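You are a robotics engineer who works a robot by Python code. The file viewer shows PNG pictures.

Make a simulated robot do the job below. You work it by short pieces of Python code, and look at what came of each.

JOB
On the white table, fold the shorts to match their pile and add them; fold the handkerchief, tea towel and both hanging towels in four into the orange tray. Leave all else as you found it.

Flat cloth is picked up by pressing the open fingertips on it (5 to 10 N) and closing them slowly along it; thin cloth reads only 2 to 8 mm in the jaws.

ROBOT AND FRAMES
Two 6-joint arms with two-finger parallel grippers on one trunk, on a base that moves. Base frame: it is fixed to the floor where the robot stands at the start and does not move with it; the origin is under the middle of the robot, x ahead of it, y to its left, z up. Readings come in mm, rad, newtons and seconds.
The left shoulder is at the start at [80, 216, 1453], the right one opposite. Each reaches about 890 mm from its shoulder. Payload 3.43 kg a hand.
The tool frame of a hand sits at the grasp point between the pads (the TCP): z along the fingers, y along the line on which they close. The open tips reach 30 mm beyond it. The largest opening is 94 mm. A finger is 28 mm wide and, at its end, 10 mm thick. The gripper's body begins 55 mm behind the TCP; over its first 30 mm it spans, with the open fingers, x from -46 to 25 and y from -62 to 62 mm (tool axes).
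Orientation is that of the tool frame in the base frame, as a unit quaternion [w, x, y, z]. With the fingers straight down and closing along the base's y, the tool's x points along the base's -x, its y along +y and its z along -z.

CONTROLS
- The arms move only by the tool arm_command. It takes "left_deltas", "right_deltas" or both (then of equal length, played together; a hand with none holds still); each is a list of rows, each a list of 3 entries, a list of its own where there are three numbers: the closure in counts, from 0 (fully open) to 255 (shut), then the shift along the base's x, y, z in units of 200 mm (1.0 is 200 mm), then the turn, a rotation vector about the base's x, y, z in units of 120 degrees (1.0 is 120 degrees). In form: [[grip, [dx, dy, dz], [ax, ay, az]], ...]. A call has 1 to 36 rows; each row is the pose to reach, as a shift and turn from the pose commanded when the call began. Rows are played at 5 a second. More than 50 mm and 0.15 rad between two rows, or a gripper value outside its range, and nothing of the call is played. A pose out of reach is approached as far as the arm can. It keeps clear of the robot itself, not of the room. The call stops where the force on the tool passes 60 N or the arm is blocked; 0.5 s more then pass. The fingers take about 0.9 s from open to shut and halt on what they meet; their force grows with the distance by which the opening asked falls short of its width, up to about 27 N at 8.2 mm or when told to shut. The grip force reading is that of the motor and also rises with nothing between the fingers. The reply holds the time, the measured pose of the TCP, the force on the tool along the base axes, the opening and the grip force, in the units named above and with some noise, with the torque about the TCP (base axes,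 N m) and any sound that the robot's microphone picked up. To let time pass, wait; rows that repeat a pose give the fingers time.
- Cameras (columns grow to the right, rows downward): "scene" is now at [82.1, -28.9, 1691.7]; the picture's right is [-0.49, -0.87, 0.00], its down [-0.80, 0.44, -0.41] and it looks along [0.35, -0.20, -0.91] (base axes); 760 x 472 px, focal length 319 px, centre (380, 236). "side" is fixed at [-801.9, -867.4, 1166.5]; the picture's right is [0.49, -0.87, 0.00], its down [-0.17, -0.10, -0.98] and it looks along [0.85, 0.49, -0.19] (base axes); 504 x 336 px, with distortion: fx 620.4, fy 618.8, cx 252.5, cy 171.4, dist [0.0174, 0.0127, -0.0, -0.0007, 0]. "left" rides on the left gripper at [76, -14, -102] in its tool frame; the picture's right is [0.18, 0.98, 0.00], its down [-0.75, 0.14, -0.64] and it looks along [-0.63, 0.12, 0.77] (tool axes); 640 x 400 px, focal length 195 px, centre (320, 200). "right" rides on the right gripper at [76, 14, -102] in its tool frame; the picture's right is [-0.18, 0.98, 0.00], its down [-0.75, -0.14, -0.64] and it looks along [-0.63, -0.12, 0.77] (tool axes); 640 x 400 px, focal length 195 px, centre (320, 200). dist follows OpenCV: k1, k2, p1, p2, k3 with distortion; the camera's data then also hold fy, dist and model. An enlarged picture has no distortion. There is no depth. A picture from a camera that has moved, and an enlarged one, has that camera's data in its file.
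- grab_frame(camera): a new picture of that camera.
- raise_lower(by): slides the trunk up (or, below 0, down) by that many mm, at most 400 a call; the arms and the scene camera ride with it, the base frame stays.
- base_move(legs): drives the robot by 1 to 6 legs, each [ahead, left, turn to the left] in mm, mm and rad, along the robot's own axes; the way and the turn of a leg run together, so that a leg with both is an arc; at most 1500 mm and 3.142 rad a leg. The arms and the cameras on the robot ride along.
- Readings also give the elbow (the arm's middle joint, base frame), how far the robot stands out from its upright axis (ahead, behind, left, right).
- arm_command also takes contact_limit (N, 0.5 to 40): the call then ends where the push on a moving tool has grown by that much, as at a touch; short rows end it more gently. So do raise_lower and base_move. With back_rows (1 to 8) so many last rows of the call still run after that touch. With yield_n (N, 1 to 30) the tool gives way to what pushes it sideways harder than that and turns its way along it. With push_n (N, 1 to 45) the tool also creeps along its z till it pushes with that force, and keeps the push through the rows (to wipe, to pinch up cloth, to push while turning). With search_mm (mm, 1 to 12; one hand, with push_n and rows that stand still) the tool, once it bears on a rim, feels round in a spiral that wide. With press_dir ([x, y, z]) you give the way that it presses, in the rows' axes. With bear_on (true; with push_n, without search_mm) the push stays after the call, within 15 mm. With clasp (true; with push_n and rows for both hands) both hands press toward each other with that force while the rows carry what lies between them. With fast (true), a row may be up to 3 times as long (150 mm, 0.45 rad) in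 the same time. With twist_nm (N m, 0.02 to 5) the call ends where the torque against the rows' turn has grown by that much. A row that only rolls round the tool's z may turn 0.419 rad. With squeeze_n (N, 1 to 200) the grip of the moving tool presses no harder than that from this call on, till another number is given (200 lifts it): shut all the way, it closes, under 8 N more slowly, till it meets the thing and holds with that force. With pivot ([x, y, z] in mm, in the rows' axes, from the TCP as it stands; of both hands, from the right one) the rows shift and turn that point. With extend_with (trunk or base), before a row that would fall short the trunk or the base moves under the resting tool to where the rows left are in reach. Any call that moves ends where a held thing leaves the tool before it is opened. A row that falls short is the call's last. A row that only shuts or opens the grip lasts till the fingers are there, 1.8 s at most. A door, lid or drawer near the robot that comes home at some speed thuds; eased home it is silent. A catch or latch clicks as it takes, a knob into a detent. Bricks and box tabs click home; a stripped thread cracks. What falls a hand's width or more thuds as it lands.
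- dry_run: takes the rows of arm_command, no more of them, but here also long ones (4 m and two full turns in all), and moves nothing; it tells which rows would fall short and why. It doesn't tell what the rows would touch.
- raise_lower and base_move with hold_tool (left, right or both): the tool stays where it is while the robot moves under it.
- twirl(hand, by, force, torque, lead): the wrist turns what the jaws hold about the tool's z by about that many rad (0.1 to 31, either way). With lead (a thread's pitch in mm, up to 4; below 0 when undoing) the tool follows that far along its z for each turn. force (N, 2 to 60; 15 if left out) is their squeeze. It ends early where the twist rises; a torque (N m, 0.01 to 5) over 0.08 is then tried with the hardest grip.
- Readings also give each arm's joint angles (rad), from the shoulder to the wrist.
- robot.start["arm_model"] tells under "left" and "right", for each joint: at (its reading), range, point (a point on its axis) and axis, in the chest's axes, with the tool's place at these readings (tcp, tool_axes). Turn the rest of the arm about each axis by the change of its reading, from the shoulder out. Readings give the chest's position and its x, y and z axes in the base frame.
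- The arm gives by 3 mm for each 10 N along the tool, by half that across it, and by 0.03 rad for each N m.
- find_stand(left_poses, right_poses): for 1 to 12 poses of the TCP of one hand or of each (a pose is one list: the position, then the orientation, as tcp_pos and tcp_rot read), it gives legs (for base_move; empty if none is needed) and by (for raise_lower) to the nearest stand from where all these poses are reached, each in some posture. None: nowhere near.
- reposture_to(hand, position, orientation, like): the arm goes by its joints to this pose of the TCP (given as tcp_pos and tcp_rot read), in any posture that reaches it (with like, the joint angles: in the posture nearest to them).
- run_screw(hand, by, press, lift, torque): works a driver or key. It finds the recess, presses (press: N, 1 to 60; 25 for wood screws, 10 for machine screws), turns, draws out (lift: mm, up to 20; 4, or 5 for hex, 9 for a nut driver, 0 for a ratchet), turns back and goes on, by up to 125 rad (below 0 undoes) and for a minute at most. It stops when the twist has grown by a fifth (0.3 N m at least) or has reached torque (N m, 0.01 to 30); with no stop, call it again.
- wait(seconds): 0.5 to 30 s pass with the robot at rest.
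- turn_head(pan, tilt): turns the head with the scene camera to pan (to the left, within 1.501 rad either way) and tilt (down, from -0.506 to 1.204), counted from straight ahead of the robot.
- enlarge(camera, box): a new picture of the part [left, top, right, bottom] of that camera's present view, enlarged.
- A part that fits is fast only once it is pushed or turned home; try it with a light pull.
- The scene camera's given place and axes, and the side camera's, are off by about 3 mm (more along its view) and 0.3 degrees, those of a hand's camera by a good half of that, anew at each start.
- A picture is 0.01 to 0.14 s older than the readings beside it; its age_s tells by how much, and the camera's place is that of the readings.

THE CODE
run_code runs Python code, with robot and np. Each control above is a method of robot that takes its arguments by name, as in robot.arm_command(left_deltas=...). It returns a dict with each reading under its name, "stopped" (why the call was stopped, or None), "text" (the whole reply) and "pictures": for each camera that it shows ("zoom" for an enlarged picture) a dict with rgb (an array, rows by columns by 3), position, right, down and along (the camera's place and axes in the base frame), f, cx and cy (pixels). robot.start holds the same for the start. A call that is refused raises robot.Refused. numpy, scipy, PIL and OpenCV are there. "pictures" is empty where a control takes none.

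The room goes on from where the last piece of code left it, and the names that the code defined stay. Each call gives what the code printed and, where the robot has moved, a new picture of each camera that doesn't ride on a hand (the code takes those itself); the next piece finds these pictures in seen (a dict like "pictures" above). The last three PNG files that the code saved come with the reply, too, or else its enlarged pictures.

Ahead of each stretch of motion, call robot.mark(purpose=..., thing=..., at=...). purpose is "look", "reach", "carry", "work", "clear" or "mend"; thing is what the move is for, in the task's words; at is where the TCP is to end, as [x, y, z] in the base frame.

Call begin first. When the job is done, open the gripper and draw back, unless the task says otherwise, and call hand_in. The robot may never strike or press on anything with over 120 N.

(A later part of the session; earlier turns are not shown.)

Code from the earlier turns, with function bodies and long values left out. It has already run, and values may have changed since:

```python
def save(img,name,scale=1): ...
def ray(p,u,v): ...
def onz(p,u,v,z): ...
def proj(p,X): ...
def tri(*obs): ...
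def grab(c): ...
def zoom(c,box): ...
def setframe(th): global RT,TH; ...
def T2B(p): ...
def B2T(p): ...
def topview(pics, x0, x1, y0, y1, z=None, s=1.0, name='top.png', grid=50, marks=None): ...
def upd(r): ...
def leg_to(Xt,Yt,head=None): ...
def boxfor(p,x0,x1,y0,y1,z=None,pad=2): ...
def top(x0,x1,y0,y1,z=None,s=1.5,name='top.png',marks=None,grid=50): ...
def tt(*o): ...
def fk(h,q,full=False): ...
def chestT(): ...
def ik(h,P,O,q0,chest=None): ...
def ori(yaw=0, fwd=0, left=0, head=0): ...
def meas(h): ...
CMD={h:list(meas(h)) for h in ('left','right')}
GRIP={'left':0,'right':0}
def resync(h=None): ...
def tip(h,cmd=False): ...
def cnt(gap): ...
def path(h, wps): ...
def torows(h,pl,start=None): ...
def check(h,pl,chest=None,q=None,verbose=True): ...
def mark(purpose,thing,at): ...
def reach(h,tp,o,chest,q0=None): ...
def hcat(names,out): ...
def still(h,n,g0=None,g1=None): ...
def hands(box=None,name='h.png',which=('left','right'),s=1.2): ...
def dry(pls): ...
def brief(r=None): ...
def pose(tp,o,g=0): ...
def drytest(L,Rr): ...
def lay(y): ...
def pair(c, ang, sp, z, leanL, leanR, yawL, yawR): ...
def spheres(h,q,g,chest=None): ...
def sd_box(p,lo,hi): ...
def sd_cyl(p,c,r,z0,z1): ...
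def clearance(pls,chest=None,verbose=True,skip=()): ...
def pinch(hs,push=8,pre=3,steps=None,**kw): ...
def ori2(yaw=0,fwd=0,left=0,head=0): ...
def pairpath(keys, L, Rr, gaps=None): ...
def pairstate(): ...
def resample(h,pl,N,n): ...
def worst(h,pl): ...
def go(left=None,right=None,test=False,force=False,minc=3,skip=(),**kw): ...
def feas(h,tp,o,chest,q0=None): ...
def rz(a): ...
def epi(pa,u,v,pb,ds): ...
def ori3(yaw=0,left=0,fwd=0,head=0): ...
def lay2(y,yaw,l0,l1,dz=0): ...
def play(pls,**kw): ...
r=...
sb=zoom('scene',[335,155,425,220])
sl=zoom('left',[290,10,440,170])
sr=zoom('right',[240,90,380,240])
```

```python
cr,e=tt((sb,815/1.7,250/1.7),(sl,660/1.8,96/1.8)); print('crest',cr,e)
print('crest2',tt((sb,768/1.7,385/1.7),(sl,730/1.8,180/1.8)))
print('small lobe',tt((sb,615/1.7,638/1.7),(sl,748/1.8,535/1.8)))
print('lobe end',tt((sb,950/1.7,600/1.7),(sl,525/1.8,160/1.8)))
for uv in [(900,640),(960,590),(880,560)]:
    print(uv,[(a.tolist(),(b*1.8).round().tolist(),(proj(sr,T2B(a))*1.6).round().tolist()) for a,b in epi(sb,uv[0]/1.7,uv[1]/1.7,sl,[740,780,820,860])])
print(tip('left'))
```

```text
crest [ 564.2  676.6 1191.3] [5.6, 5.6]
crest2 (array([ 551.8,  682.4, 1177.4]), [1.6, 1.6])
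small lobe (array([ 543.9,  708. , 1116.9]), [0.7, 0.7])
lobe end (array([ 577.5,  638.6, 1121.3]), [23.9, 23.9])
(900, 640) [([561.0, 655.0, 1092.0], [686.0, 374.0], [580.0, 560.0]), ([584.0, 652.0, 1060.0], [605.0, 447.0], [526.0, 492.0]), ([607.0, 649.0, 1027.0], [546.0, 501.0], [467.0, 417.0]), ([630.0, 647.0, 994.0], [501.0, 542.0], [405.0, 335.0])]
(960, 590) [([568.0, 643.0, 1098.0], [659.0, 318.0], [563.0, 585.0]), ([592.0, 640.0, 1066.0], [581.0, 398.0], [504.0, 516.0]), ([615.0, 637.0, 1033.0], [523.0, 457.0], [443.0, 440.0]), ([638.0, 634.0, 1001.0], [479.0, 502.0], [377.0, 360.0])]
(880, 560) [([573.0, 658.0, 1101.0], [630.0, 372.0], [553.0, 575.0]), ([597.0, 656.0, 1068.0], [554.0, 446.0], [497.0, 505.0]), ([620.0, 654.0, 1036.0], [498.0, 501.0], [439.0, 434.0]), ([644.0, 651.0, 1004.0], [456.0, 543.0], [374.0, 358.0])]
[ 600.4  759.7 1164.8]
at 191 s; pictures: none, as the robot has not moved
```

```python
mark('mend','shorts',[555,672,1190])
oR=ori2(90,0,72,-22)
r=go(right=[(7,[530,600,1170],ori2(90,0,72,-20),46),(4,[568,699,1180],oR,42),(1,None,None,22),(2,None,None,0)])
if r:
    sb=zoom('scene',[335,145,465,230]); save(sb,'b.png',1.5)
    hp=hands(s=1.3)
```

```text
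right rows 15 step 46 mm 0.052 rad, joint step 0.29 bad [] q end [-0.02, 0.13, 0.0, 2.06, 1.08, -1.45, -0.86]
clearance (mm,row,part) {'arms': (56, 14, 6, 6)}
t 204.4 stopped None | base [ 40.7 702. ] dh 0.001 chest z 1452.6
   left tip [ 600.1  760.  1164.9] F [ 1.5  0.6 -1.7] gap 5.0 gf 26.8 q [0.02, 0.3, 0.0, 2.03, 0.81, -1.77, 1.76]
   right tip [ 568.2  698.5 1180. ] F [ 1.1 -0.7  0.6] gap 4.1 gf 7.2 q [-0.01, 0.13, 0.0, 2.06, 1.09, -1.45, -0.86]
at 204 s; pictures: scene, side, b.png, h.png
```

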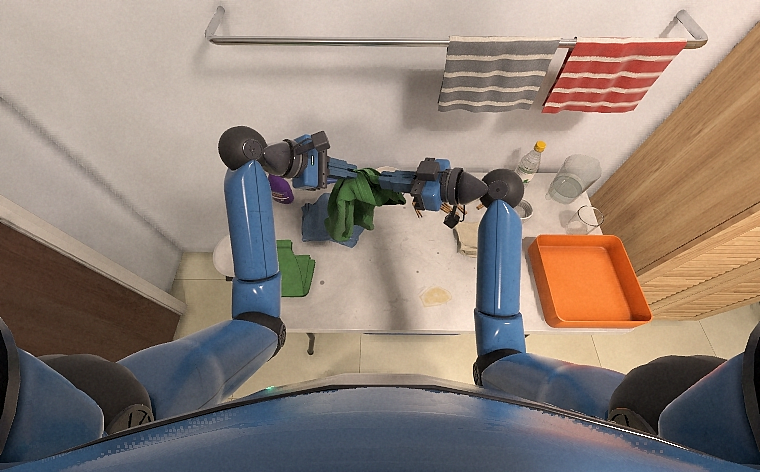

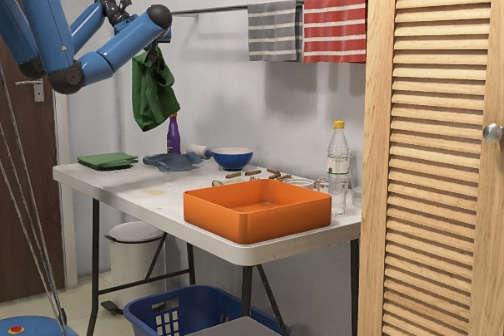

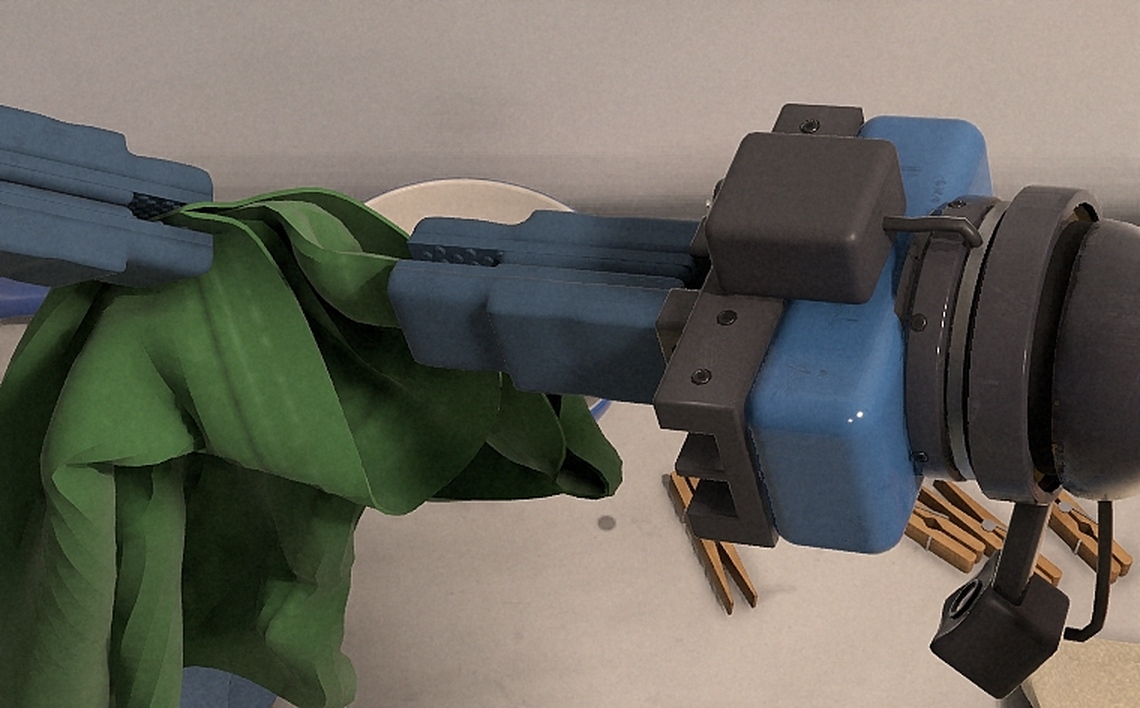

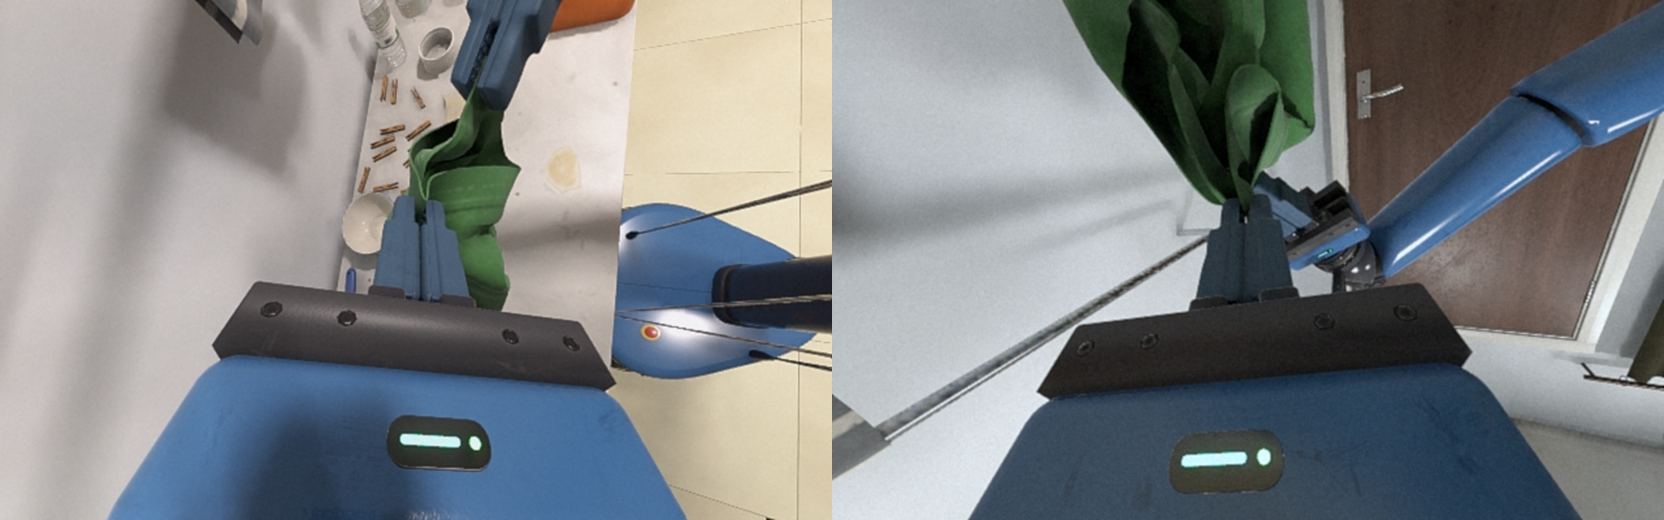

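```python
r=play({'left':still('left',2)},squeeze_n=5); brief(r)
mark('mend','shorts',[535,630,1190])
r=go(right=[(8,[545,650,1180],None,None)],contact_limit=14)
sb=zoom('scene',[335,145,465,230]); save(sb,'b.png',1.5)
hp=hands(s=1.3)
```

```text
t 205.4 stopped None | base [ 40.7 702. ] dh 0.001 chest z 1452.6
   left tip [ 600.3  760.  1164.6] F [ 1.3  0.5 -2.9] gap 6.0 gf 5.4 q [0.02, 0.3, 0.0, 2.03, 0.82, -1.77, 1.76]
   right tip [ 568.2  698.5 1179.9] F [ 1.  -1.   0.5] gap 4.1 gf 7.5 q [-0.01, 0.13, 0.0, 2.06, 1.09, -1.45, -0.86]
right rows 8 step 7 mm 0.000 rad, joint step 0.02 bad [] q end [0.13, 0.08, 0.0, 2.13, 1.17, -1.56, -0.9]
clearance (mm,row,part) {'arms': (64, 0, 6, 6)}
t 208.1 stopped None | base [ 40.7 702. ] dh 0.001 chest z 1452.6
   left tip [ 600.   759.3 1164.6] F [ 0.4 -1.8 -1.7] gap 5.0 gf 3.4 q [0.02, 0.3, 0.0, 2.03, 0.82, -1.77, 1.76]
   right tip [ 544.7  650.5 1179.9] F [ 3.2  2.6 -0.7] gap 3.8 gf 6.2 q [0.13, 0.08, 0.0, 2.13, 1.17, -1.56, -0.9]
at 209 s; pictures: scene, side, b.png, h.png
```

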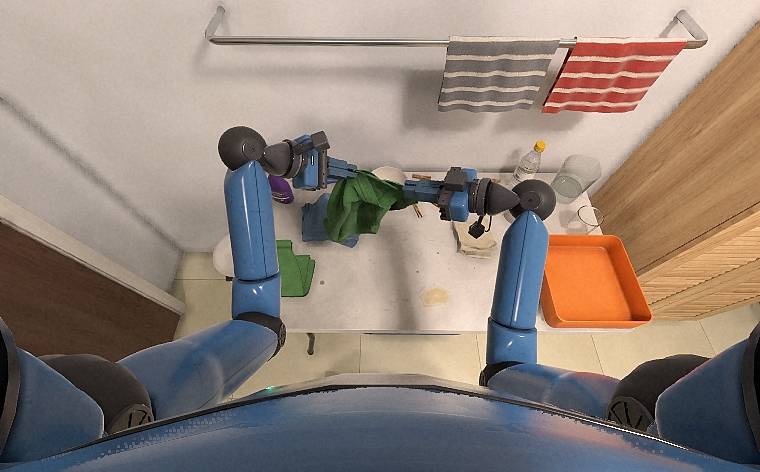

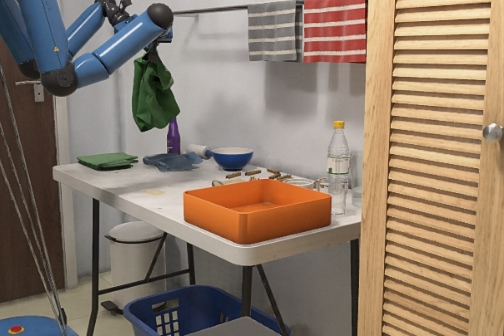

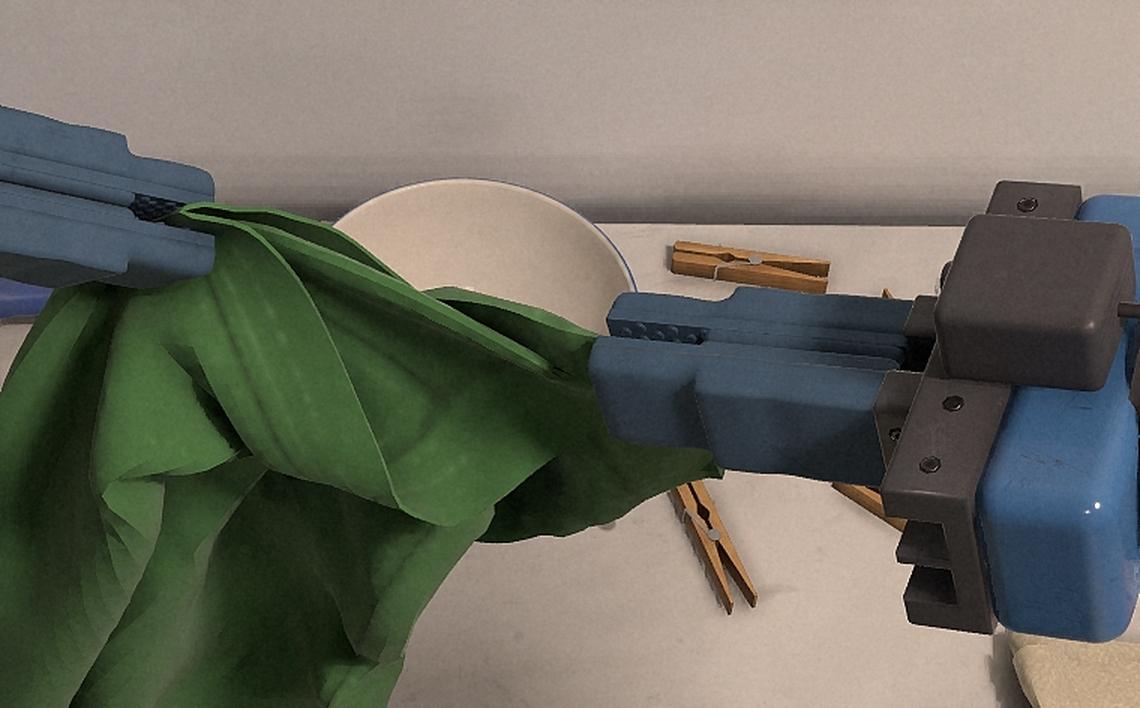

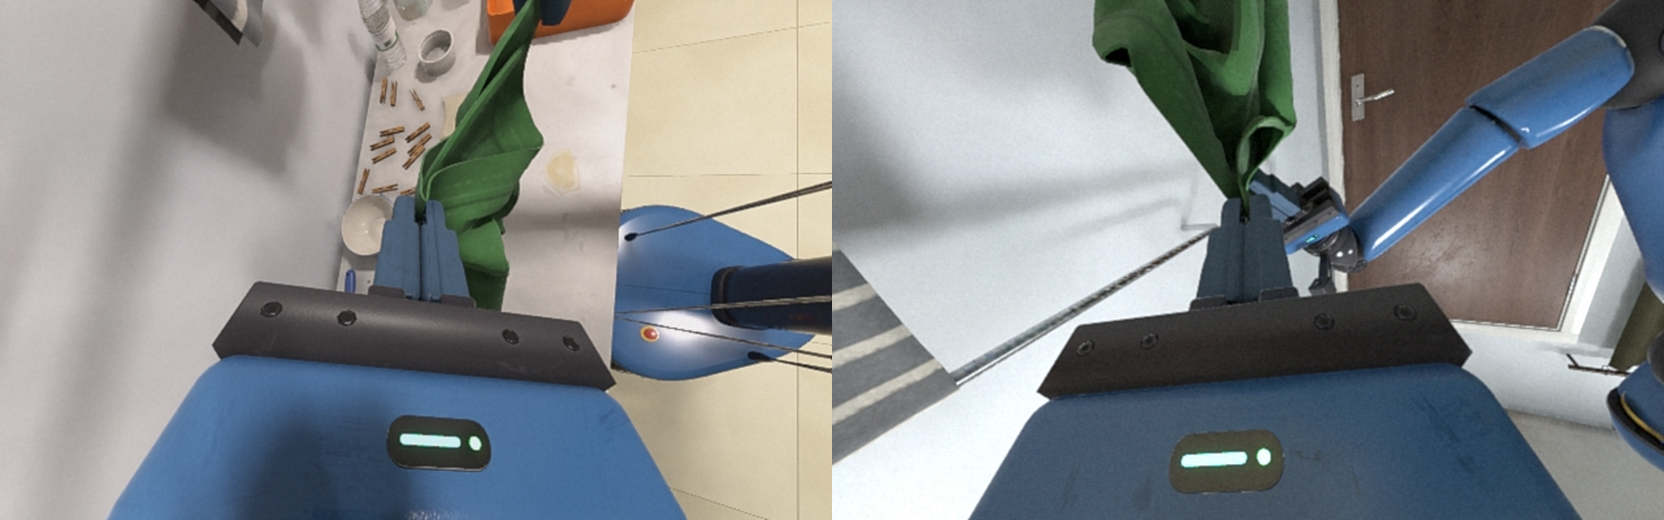

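```python
mark('mend','shorts',[560,625,1065])
r=go(right=[(5,[560,645,1115],None,None),(5,[585,655,1052],None,None)],contact_limit=14)
sb=zoom('scene',[335,155,465,240]); save(sb,'b.png',1.5)
hp=hands(s=1.3)
```

```text
right rows 10 step 14 mm 0.000 rad, joint step 0.05 bad [] q end [0.1, 0.07, 0.0, 1.71, 1.2, -1.38, -1.28]
clearance (mm,row,part) {'arms': (108, 0, 6, 6)}
t 215.1 stopped None | base [ 40.7 702. ] dh 0.001 chest z 1452.6
   left tip [ 600.1  759.4 1164.2] F [ 0.2 -1.2 -4.2] gap 4.1 gf 4.5 q [0.02, 0.3, 0.0, 2.03, 0.82, -1.77, 1.76]
   right tip [ 585.4  655.1 1052.1] F [-0.2  1.5  3.1] gap 4.1 gf 6.9 q [0.1, 0.08, 0.0, 1.71, 1.2, -1.38, -1.28]
at 216 s; pictures: scene, side, b.png, h.png
```

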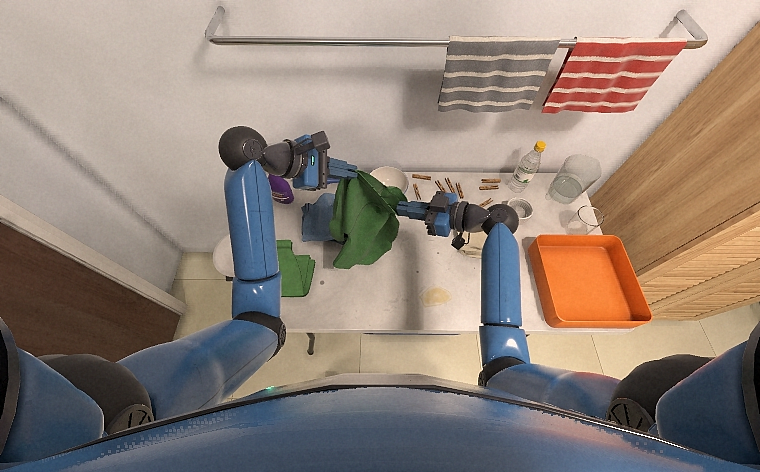

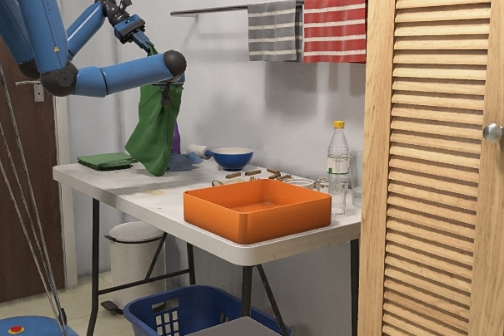

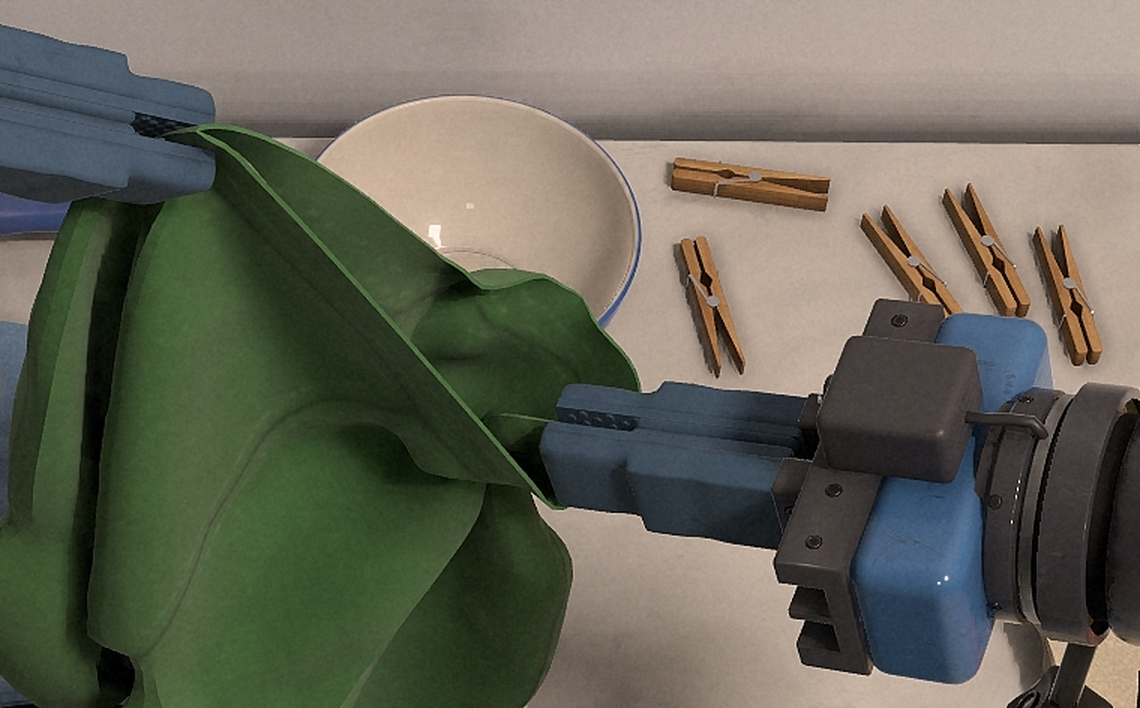

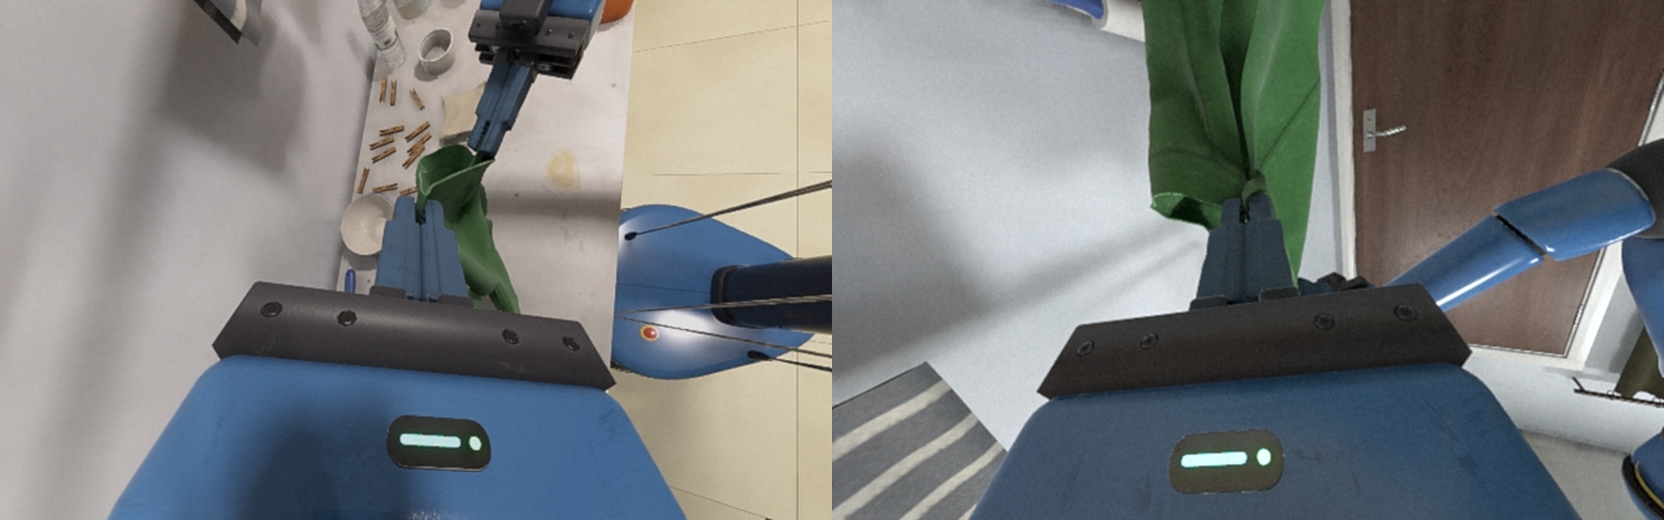

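```python
r=go(left=[(4,[600,760,1185],None,None)],squeeze_n=200) if False else play({'left':still('left',2)},squeeze_n=200)
brief(r)
mark('mend','shorts',[560,530,1010])
r=go(right=[(2,None,None,30),(6,[570,565,1000],ori2(90,0,78,-10),56)],left=[(2,None,None,None),(6,[600,760,1195],None,None)],squeeze_n=200)
upd(robot.wait(seconds=2))
sb=zoom('scene',[325,150,465,260]); save(sb,'b.png',1.7)
hp=hands(s=1.3)
```

```text
t 216.5 stopped None | base [ 40.7 702. ] dh 0.001 chest z 1452.6
   left tip [ 599.8  759.3 1164. ] F [-0.2 -1.6 -4.2] gap 2.9 gf 26.9 q [0.02, 0.3, 0.0, 2.03, 0.81, -1.77, 1.76]
   right tip [ 585.4  655.1 1052.2] F [-0.4  1.7  3.3] gap 4.1 gf 6.7 q [0.1, 0.08, 0.0, 1.71, 1.2, -1.38, -1.28]
left rows 8 step 9 mm 0.000 rad, joint step 0.02 bad [] q end [0.02, 0.36, 0.0, 2.06, 0.83, -1.83, 1.83]
right rows 8 step 29 mm 0.038 rad, joint step 0.12 bad [] q end [0.35, 0.23, 0.0, 1.26, 1.35, -1.72, -1.68]
clearance (mm,row,part) {'arms': (137, 1, 6, 6)}
t 219.7 stopped None | base [ 40.7 702. ] dh 0.001 chest z 1452.6
   left tip [ 600.1  761.1 1195.5] F [ 1.4 -1.3 -3.8] gap 2.9 gf 27.0 q [0.02, 0.36, 0.0, 2.06, 0.83, -1.83, 1.83]
   right tip [ 569.2  564.8 1000. ] F [-0.2 -1.2  0.1] gap 55.9 gf 0.1 q [0.35, 0.23, 0.0, 1.27, 1.35, -1.72, -1.67]
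at 223 s; pictures: scene, side, b.png, h.png
```

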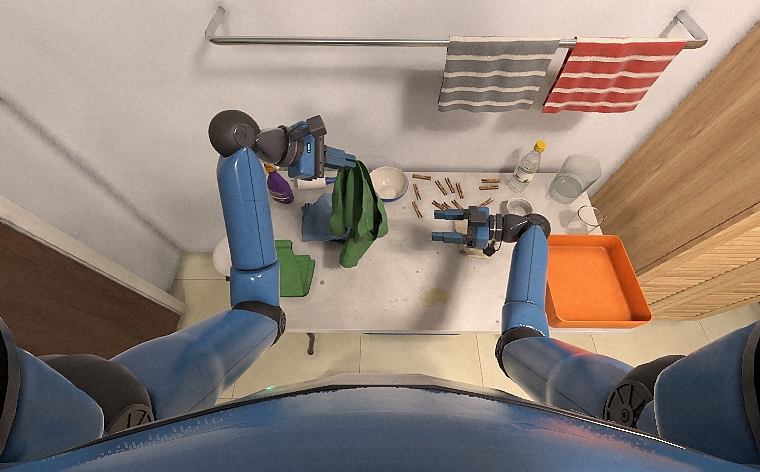

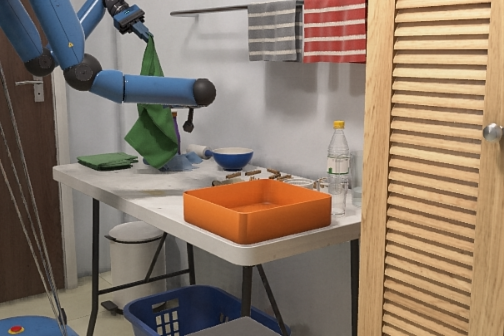

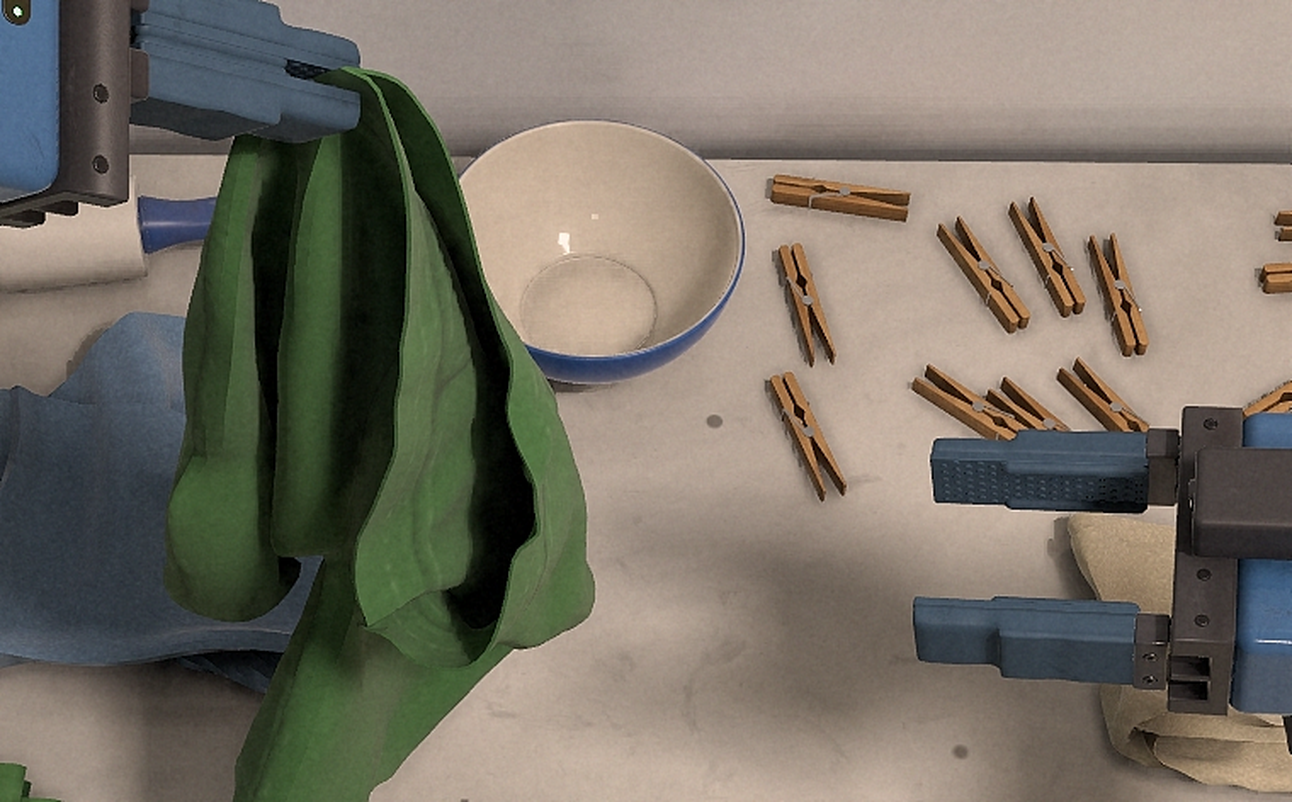

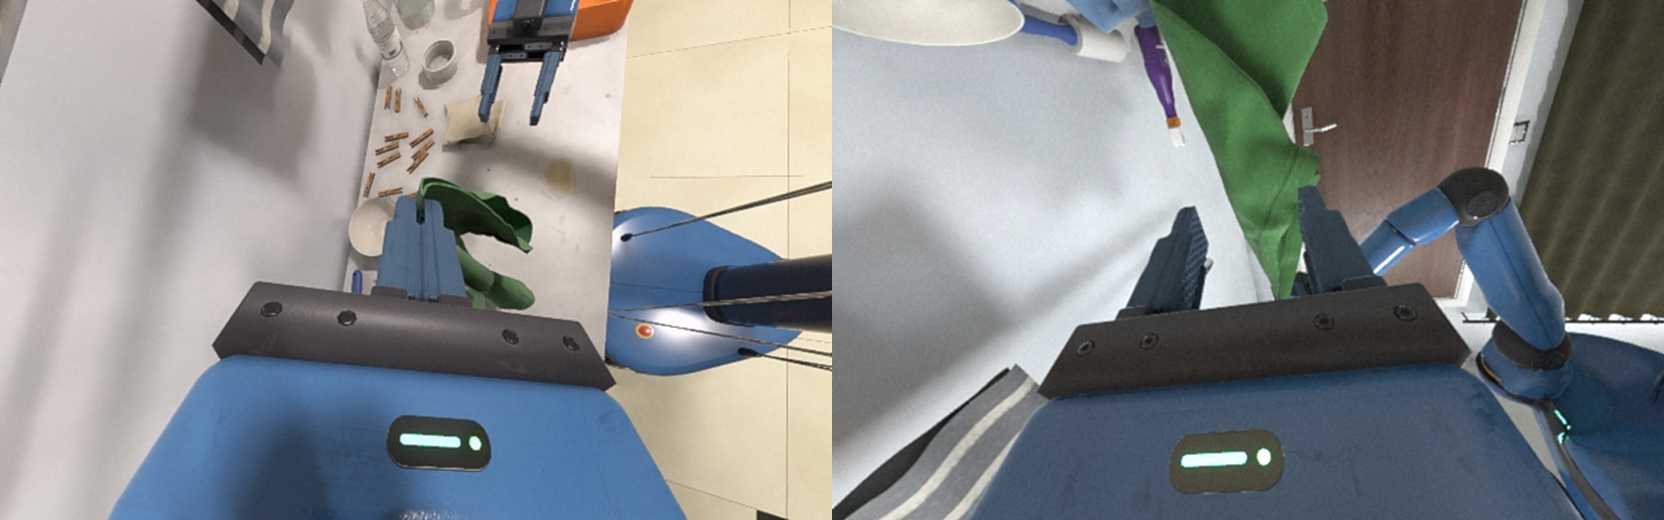

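```python
sb=zoom('scene',[345,205,405,250]); save(sb,'b.png',1.5)
sr=zoom('right',[290,60,420,170]); save(sr,'r.png',1.8)
sl=zoom('left',[320,130,440,210]); save(sl,'l.png',1.6)
```

```text
at 227 s; pictures: b.png, r.png, l.png
```

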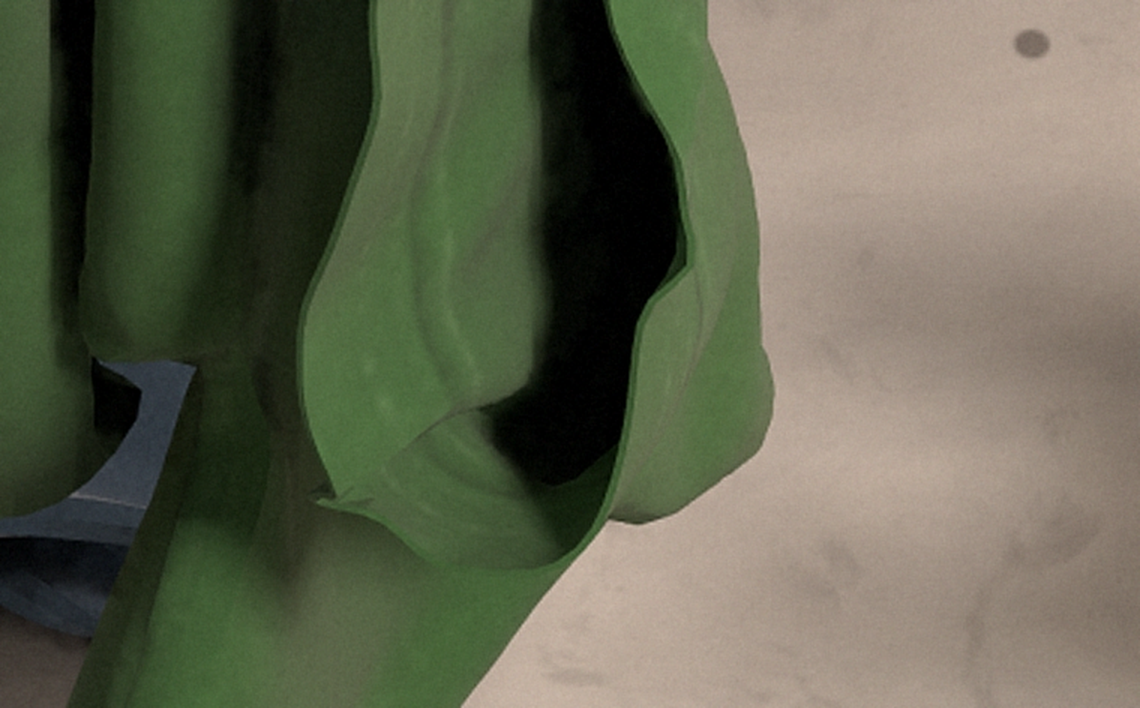

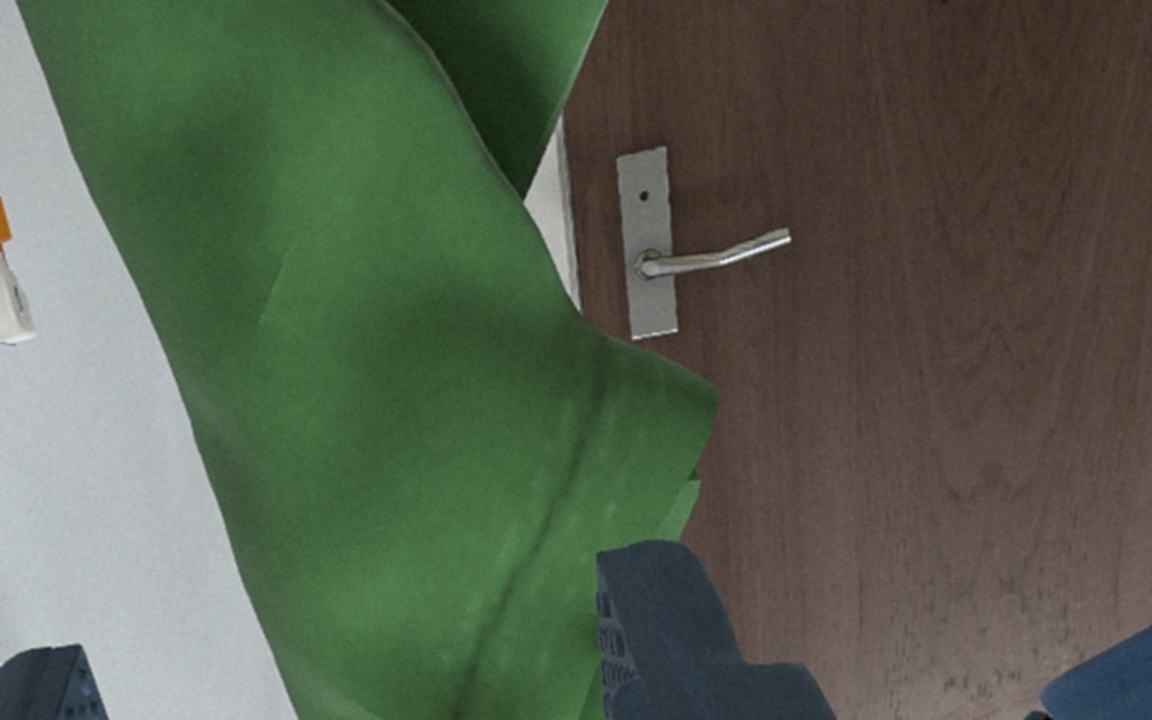

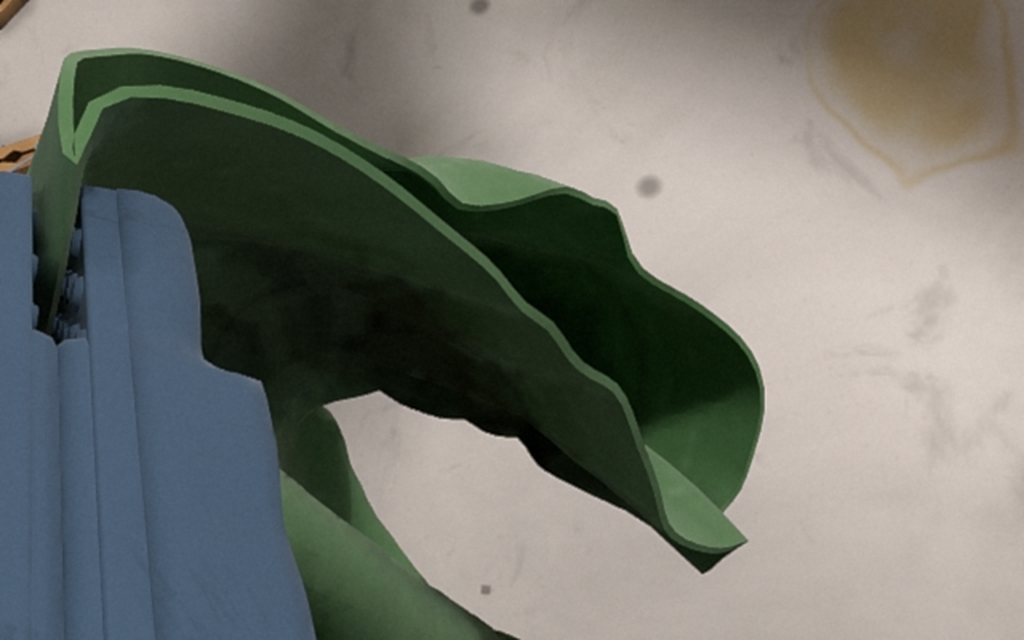

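```python
print('bottom',tt((sb,520/1.5,567/1.5),(sr,715/1.8,388/1.8),(sl,758/1.6,440/1.6)))
print('bottom sr',tt((sb,500/1.5,567/1.5),(sr,715/1.8,388/1.8)))
print('pleat',tt((sb,318/1.5,498/1.5),(sr,697/1.8,482/1.8),(sl,745/1.6,542/1.6)))
print('kink right',tt((sb,690/1.5,265/1.5),(sl,470/1.6,208/1.6)), tt((sb,640/1.5,325/1.5),(sl,612/1.6,208/1.6)))
for uv in [(605,338),(520,195),(420,50),(640,540),(545,540)]:
    print(uv,[(a.tolist(),(b*1.5).round().tolist()) for a,b in epi(sr,uv[0]/1.8,uv[1]/1.8,sb,[265,280,295,310])])
```

```text
bottom (array([523.4, 725.3, 994.2]), [3.2, 0.8, 2.9])
bottom sr (array([523.5, 725.7, 994.7]), [1.1, 1.1])
pleat (array([ 525.5,  753.1, 1017.9]), [1.1, 1.6, 0.7])
kink right (array([ 579. ,  690.6, 1006.3]), [6.1, 6.1]) (array([ 550.8,  699. , 1032.2]), [5.3, 5.3])
(605, 338) [([543.0, 689.0, 977.0], [728.0, 524.0]), ([543.0, 704.0, 979.0], [638.0, 516.0]), ([544.0, 719.0, 980.0], [547.0, 508.0]), ([545.0, 734.0, 981.0], [456.0, 500.0])]
(520, 195) [([555.0, 689.0, 951.0], [725.0, 534.0]), ([557.0, 704.0, 951.0], [637.0, 527.0]), ([558.0, 719.0, 951.0], [549.0, 520.0]), ([560.0, 734.0, 951.0], [462.0, 513.0])]
(420, 50) [([569.0, 686.0, 927.0], [739.0, 533.0]), ([571.0, 701.0, 925.0], [656.0, 527.0]), ([574.0, 716.0, 924.0], [572.0, 520.0]), ([576.0, 730.0, 922.0], [489.0, 513.0])]
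(640, 540) [([539.0, 683.0, 1014.0], [769.0, 431.0]), ([539.0, 698.0, 1017.0], [676.0, 417.0]), ([540.0, 712.0, 1021.0], [583.0, 403.0]), ([540.0, 727.0, 1024.0], [490.0, 389.0])]
(545, 540) [([557.0, 682.0, 1011.0], [771.0, 342.0]), ([559.0, 697.0, 1014.0], [680.0, 323.0]), ([560.0, 712.0, 1018.0], [589.0, 304.0]), ([562.0, 726.0, 1021.0], [497.0, 285.0])]
at 227 s; pictures: none, as the robot has not moved
```

```python
mark('mend','shorts',[522,722,998])
oR=ori2(90,0,64,-80)
r=go(right=[(6,[490,640,1015],ori2(90,0,70,-50),66),(5,[497,716,1008],oR,74)])
if r:
    sb=zoom('scene',[335,205,425,270]); save(sb,'b.png',1.4)
    sr=zoom('right',[220,80,440,230]); save(sr,'r.png',1.6)
```

```text
right rows 11 step 27 mm 0.118 rad, joint step 0.57 bad [] q end [-0.86, -0.28, 0.0, 2.02, -0.8, -0.91, 0.91]
clearance (mm,row,part) {'arms': (133, 10, 0, 3)}
t 229.9 stopped None | base [ 40.8 702. ] dh 0.001 chest z 1452.6
   left tip [ 600.1  760.7 1195.9] F [ 1.2  0.2 -2.8] gap 2.9 gf 26.7 q [0.02, 0.36, 0.0, 2.06, 0.83, -1.83, 1.83]
   right tip [ 497.5  715.4 1007.4] F [-1.1  1.7 -1.9] gap 73.9 gf 0.2 q [-0.86, -0.28, 0.0, 2.02, -0.8, -0.92, 0.9]
at 230 s; pictures: scene, side, b.png, r.png
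```

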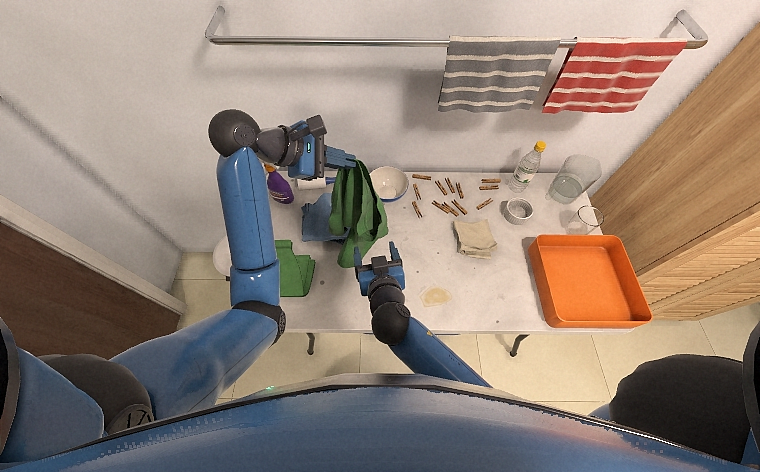

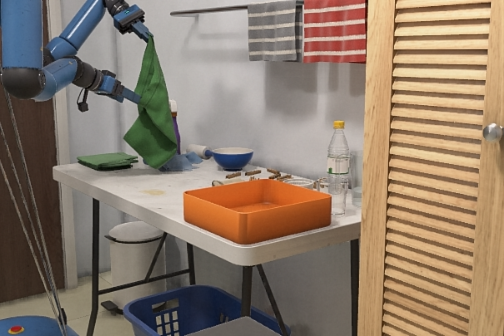

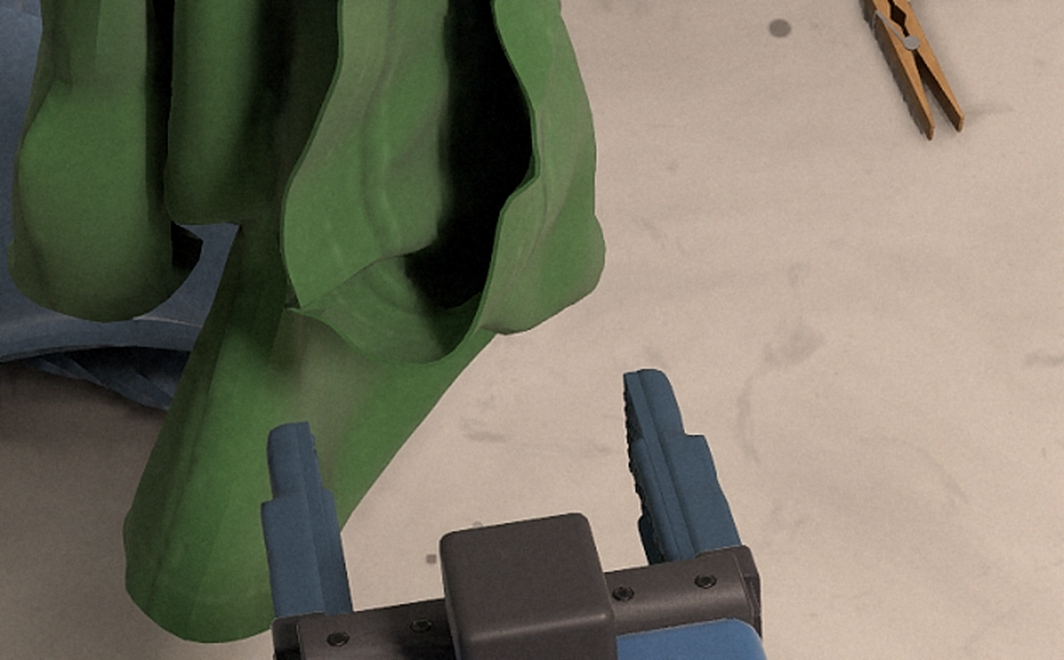

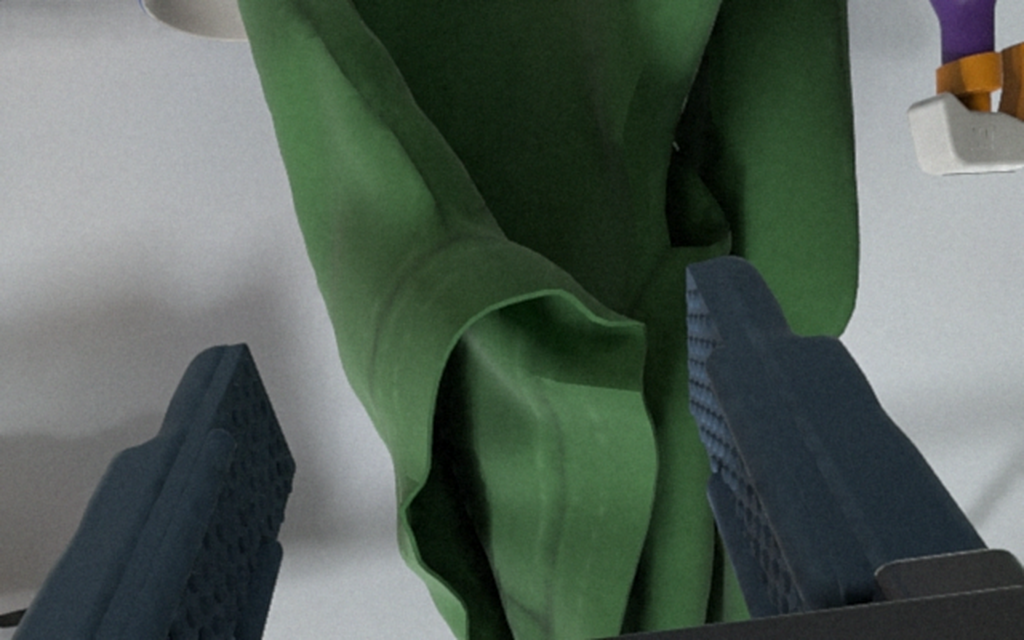

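```python
r=go(right=[(4,[547,724,982],oR,74),(1,None,None,40),(1,None,None,20),(2,None,None,0)])
if r:
    sr=zoom('right',[220,60,440,210]); save(sr,'r0.png',1.2)
    mark('work','shorts',[585,520,1140])
    r=go(right=[(6,[570,640,1050],ori3(90,-5,45,-35) if False else ori2(90,0,48,-55),None),(7,[600,535,1125],ori3(90,15,32),None)],
         left=[(13,[600,768,1135],ori3(90,-48,32),None)])
    if r:
        upd(robot.wait(seconds=1.5))
        sa=zoom('side',[60,20,280,190]); save(sa,'a.png',2.2)
        sb=zoom('scene',[300,140,490,290]); save(sb,'b.png',1.7)
```

```text
right rows 8 step 23 mm 0.001 rad, joint step 0.07 bad [] q end [-0.75, -0.17, 0.0, 1.84, -0.76, -0.79, 0.87]
clearance (mm,row,part) {'arms': (136, 0, 0, 2)}
t 236.4 stopped None | base [ 40.7 702. ] dh 0.001 chest z 1452.6
   left tip [ 600.4  760.9 1195.8] F [ 1.4 -0.5 -1.8] gap 2.9 gf 27.4 q [0.02, 0.36, 0.0, 2.06, 0.83, -1.83, 1.83]
   right tip [547.4 724.8 982.6] F [-0.5 -0.6 -1.9] gap 6.7 gf 17.6 q [-0.75, -0.16, 0.0, 1.84, -0.75, -0.79, 0.86]
left rows 15 step 4 mm 0.006 rad, joint step 0.02 bad [] q end [0.06, 0.23, 0.0, 1.98, 0.88, -1.66, 1.6]
right rows 15 step 18 mm 0.136 rad, joint step 0.24 bad [] q end [0.03, 0.22, 0.0, 2.18, 0.29, -1.84, -1.52]
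clearance (mm,row,part) {'arms': (126, 4, 6, 3)}
t 240.2 stopped None | base [ 40.7 702. ] dh 0.001 chest z 1452.6
   left tip [ 600.1  767.5 1135.3] F [ 1.4 -0.3  1.4] gap 2.9 gf 26.9 q [0.06, 0.23, 0.0, 1.98, 0.87, -1.66, 1.6]
   right tip [ 599.3  533.9 1124.6] F [ 0.8  2.2 -2.1] gap 6.5 gf 17.3 q [0.04, 0.22, 0.0, 2.18, 0.29, -1.84, -1.53]
at 242 s; pictures: scene, side, r0.png, a.png, b.png
```

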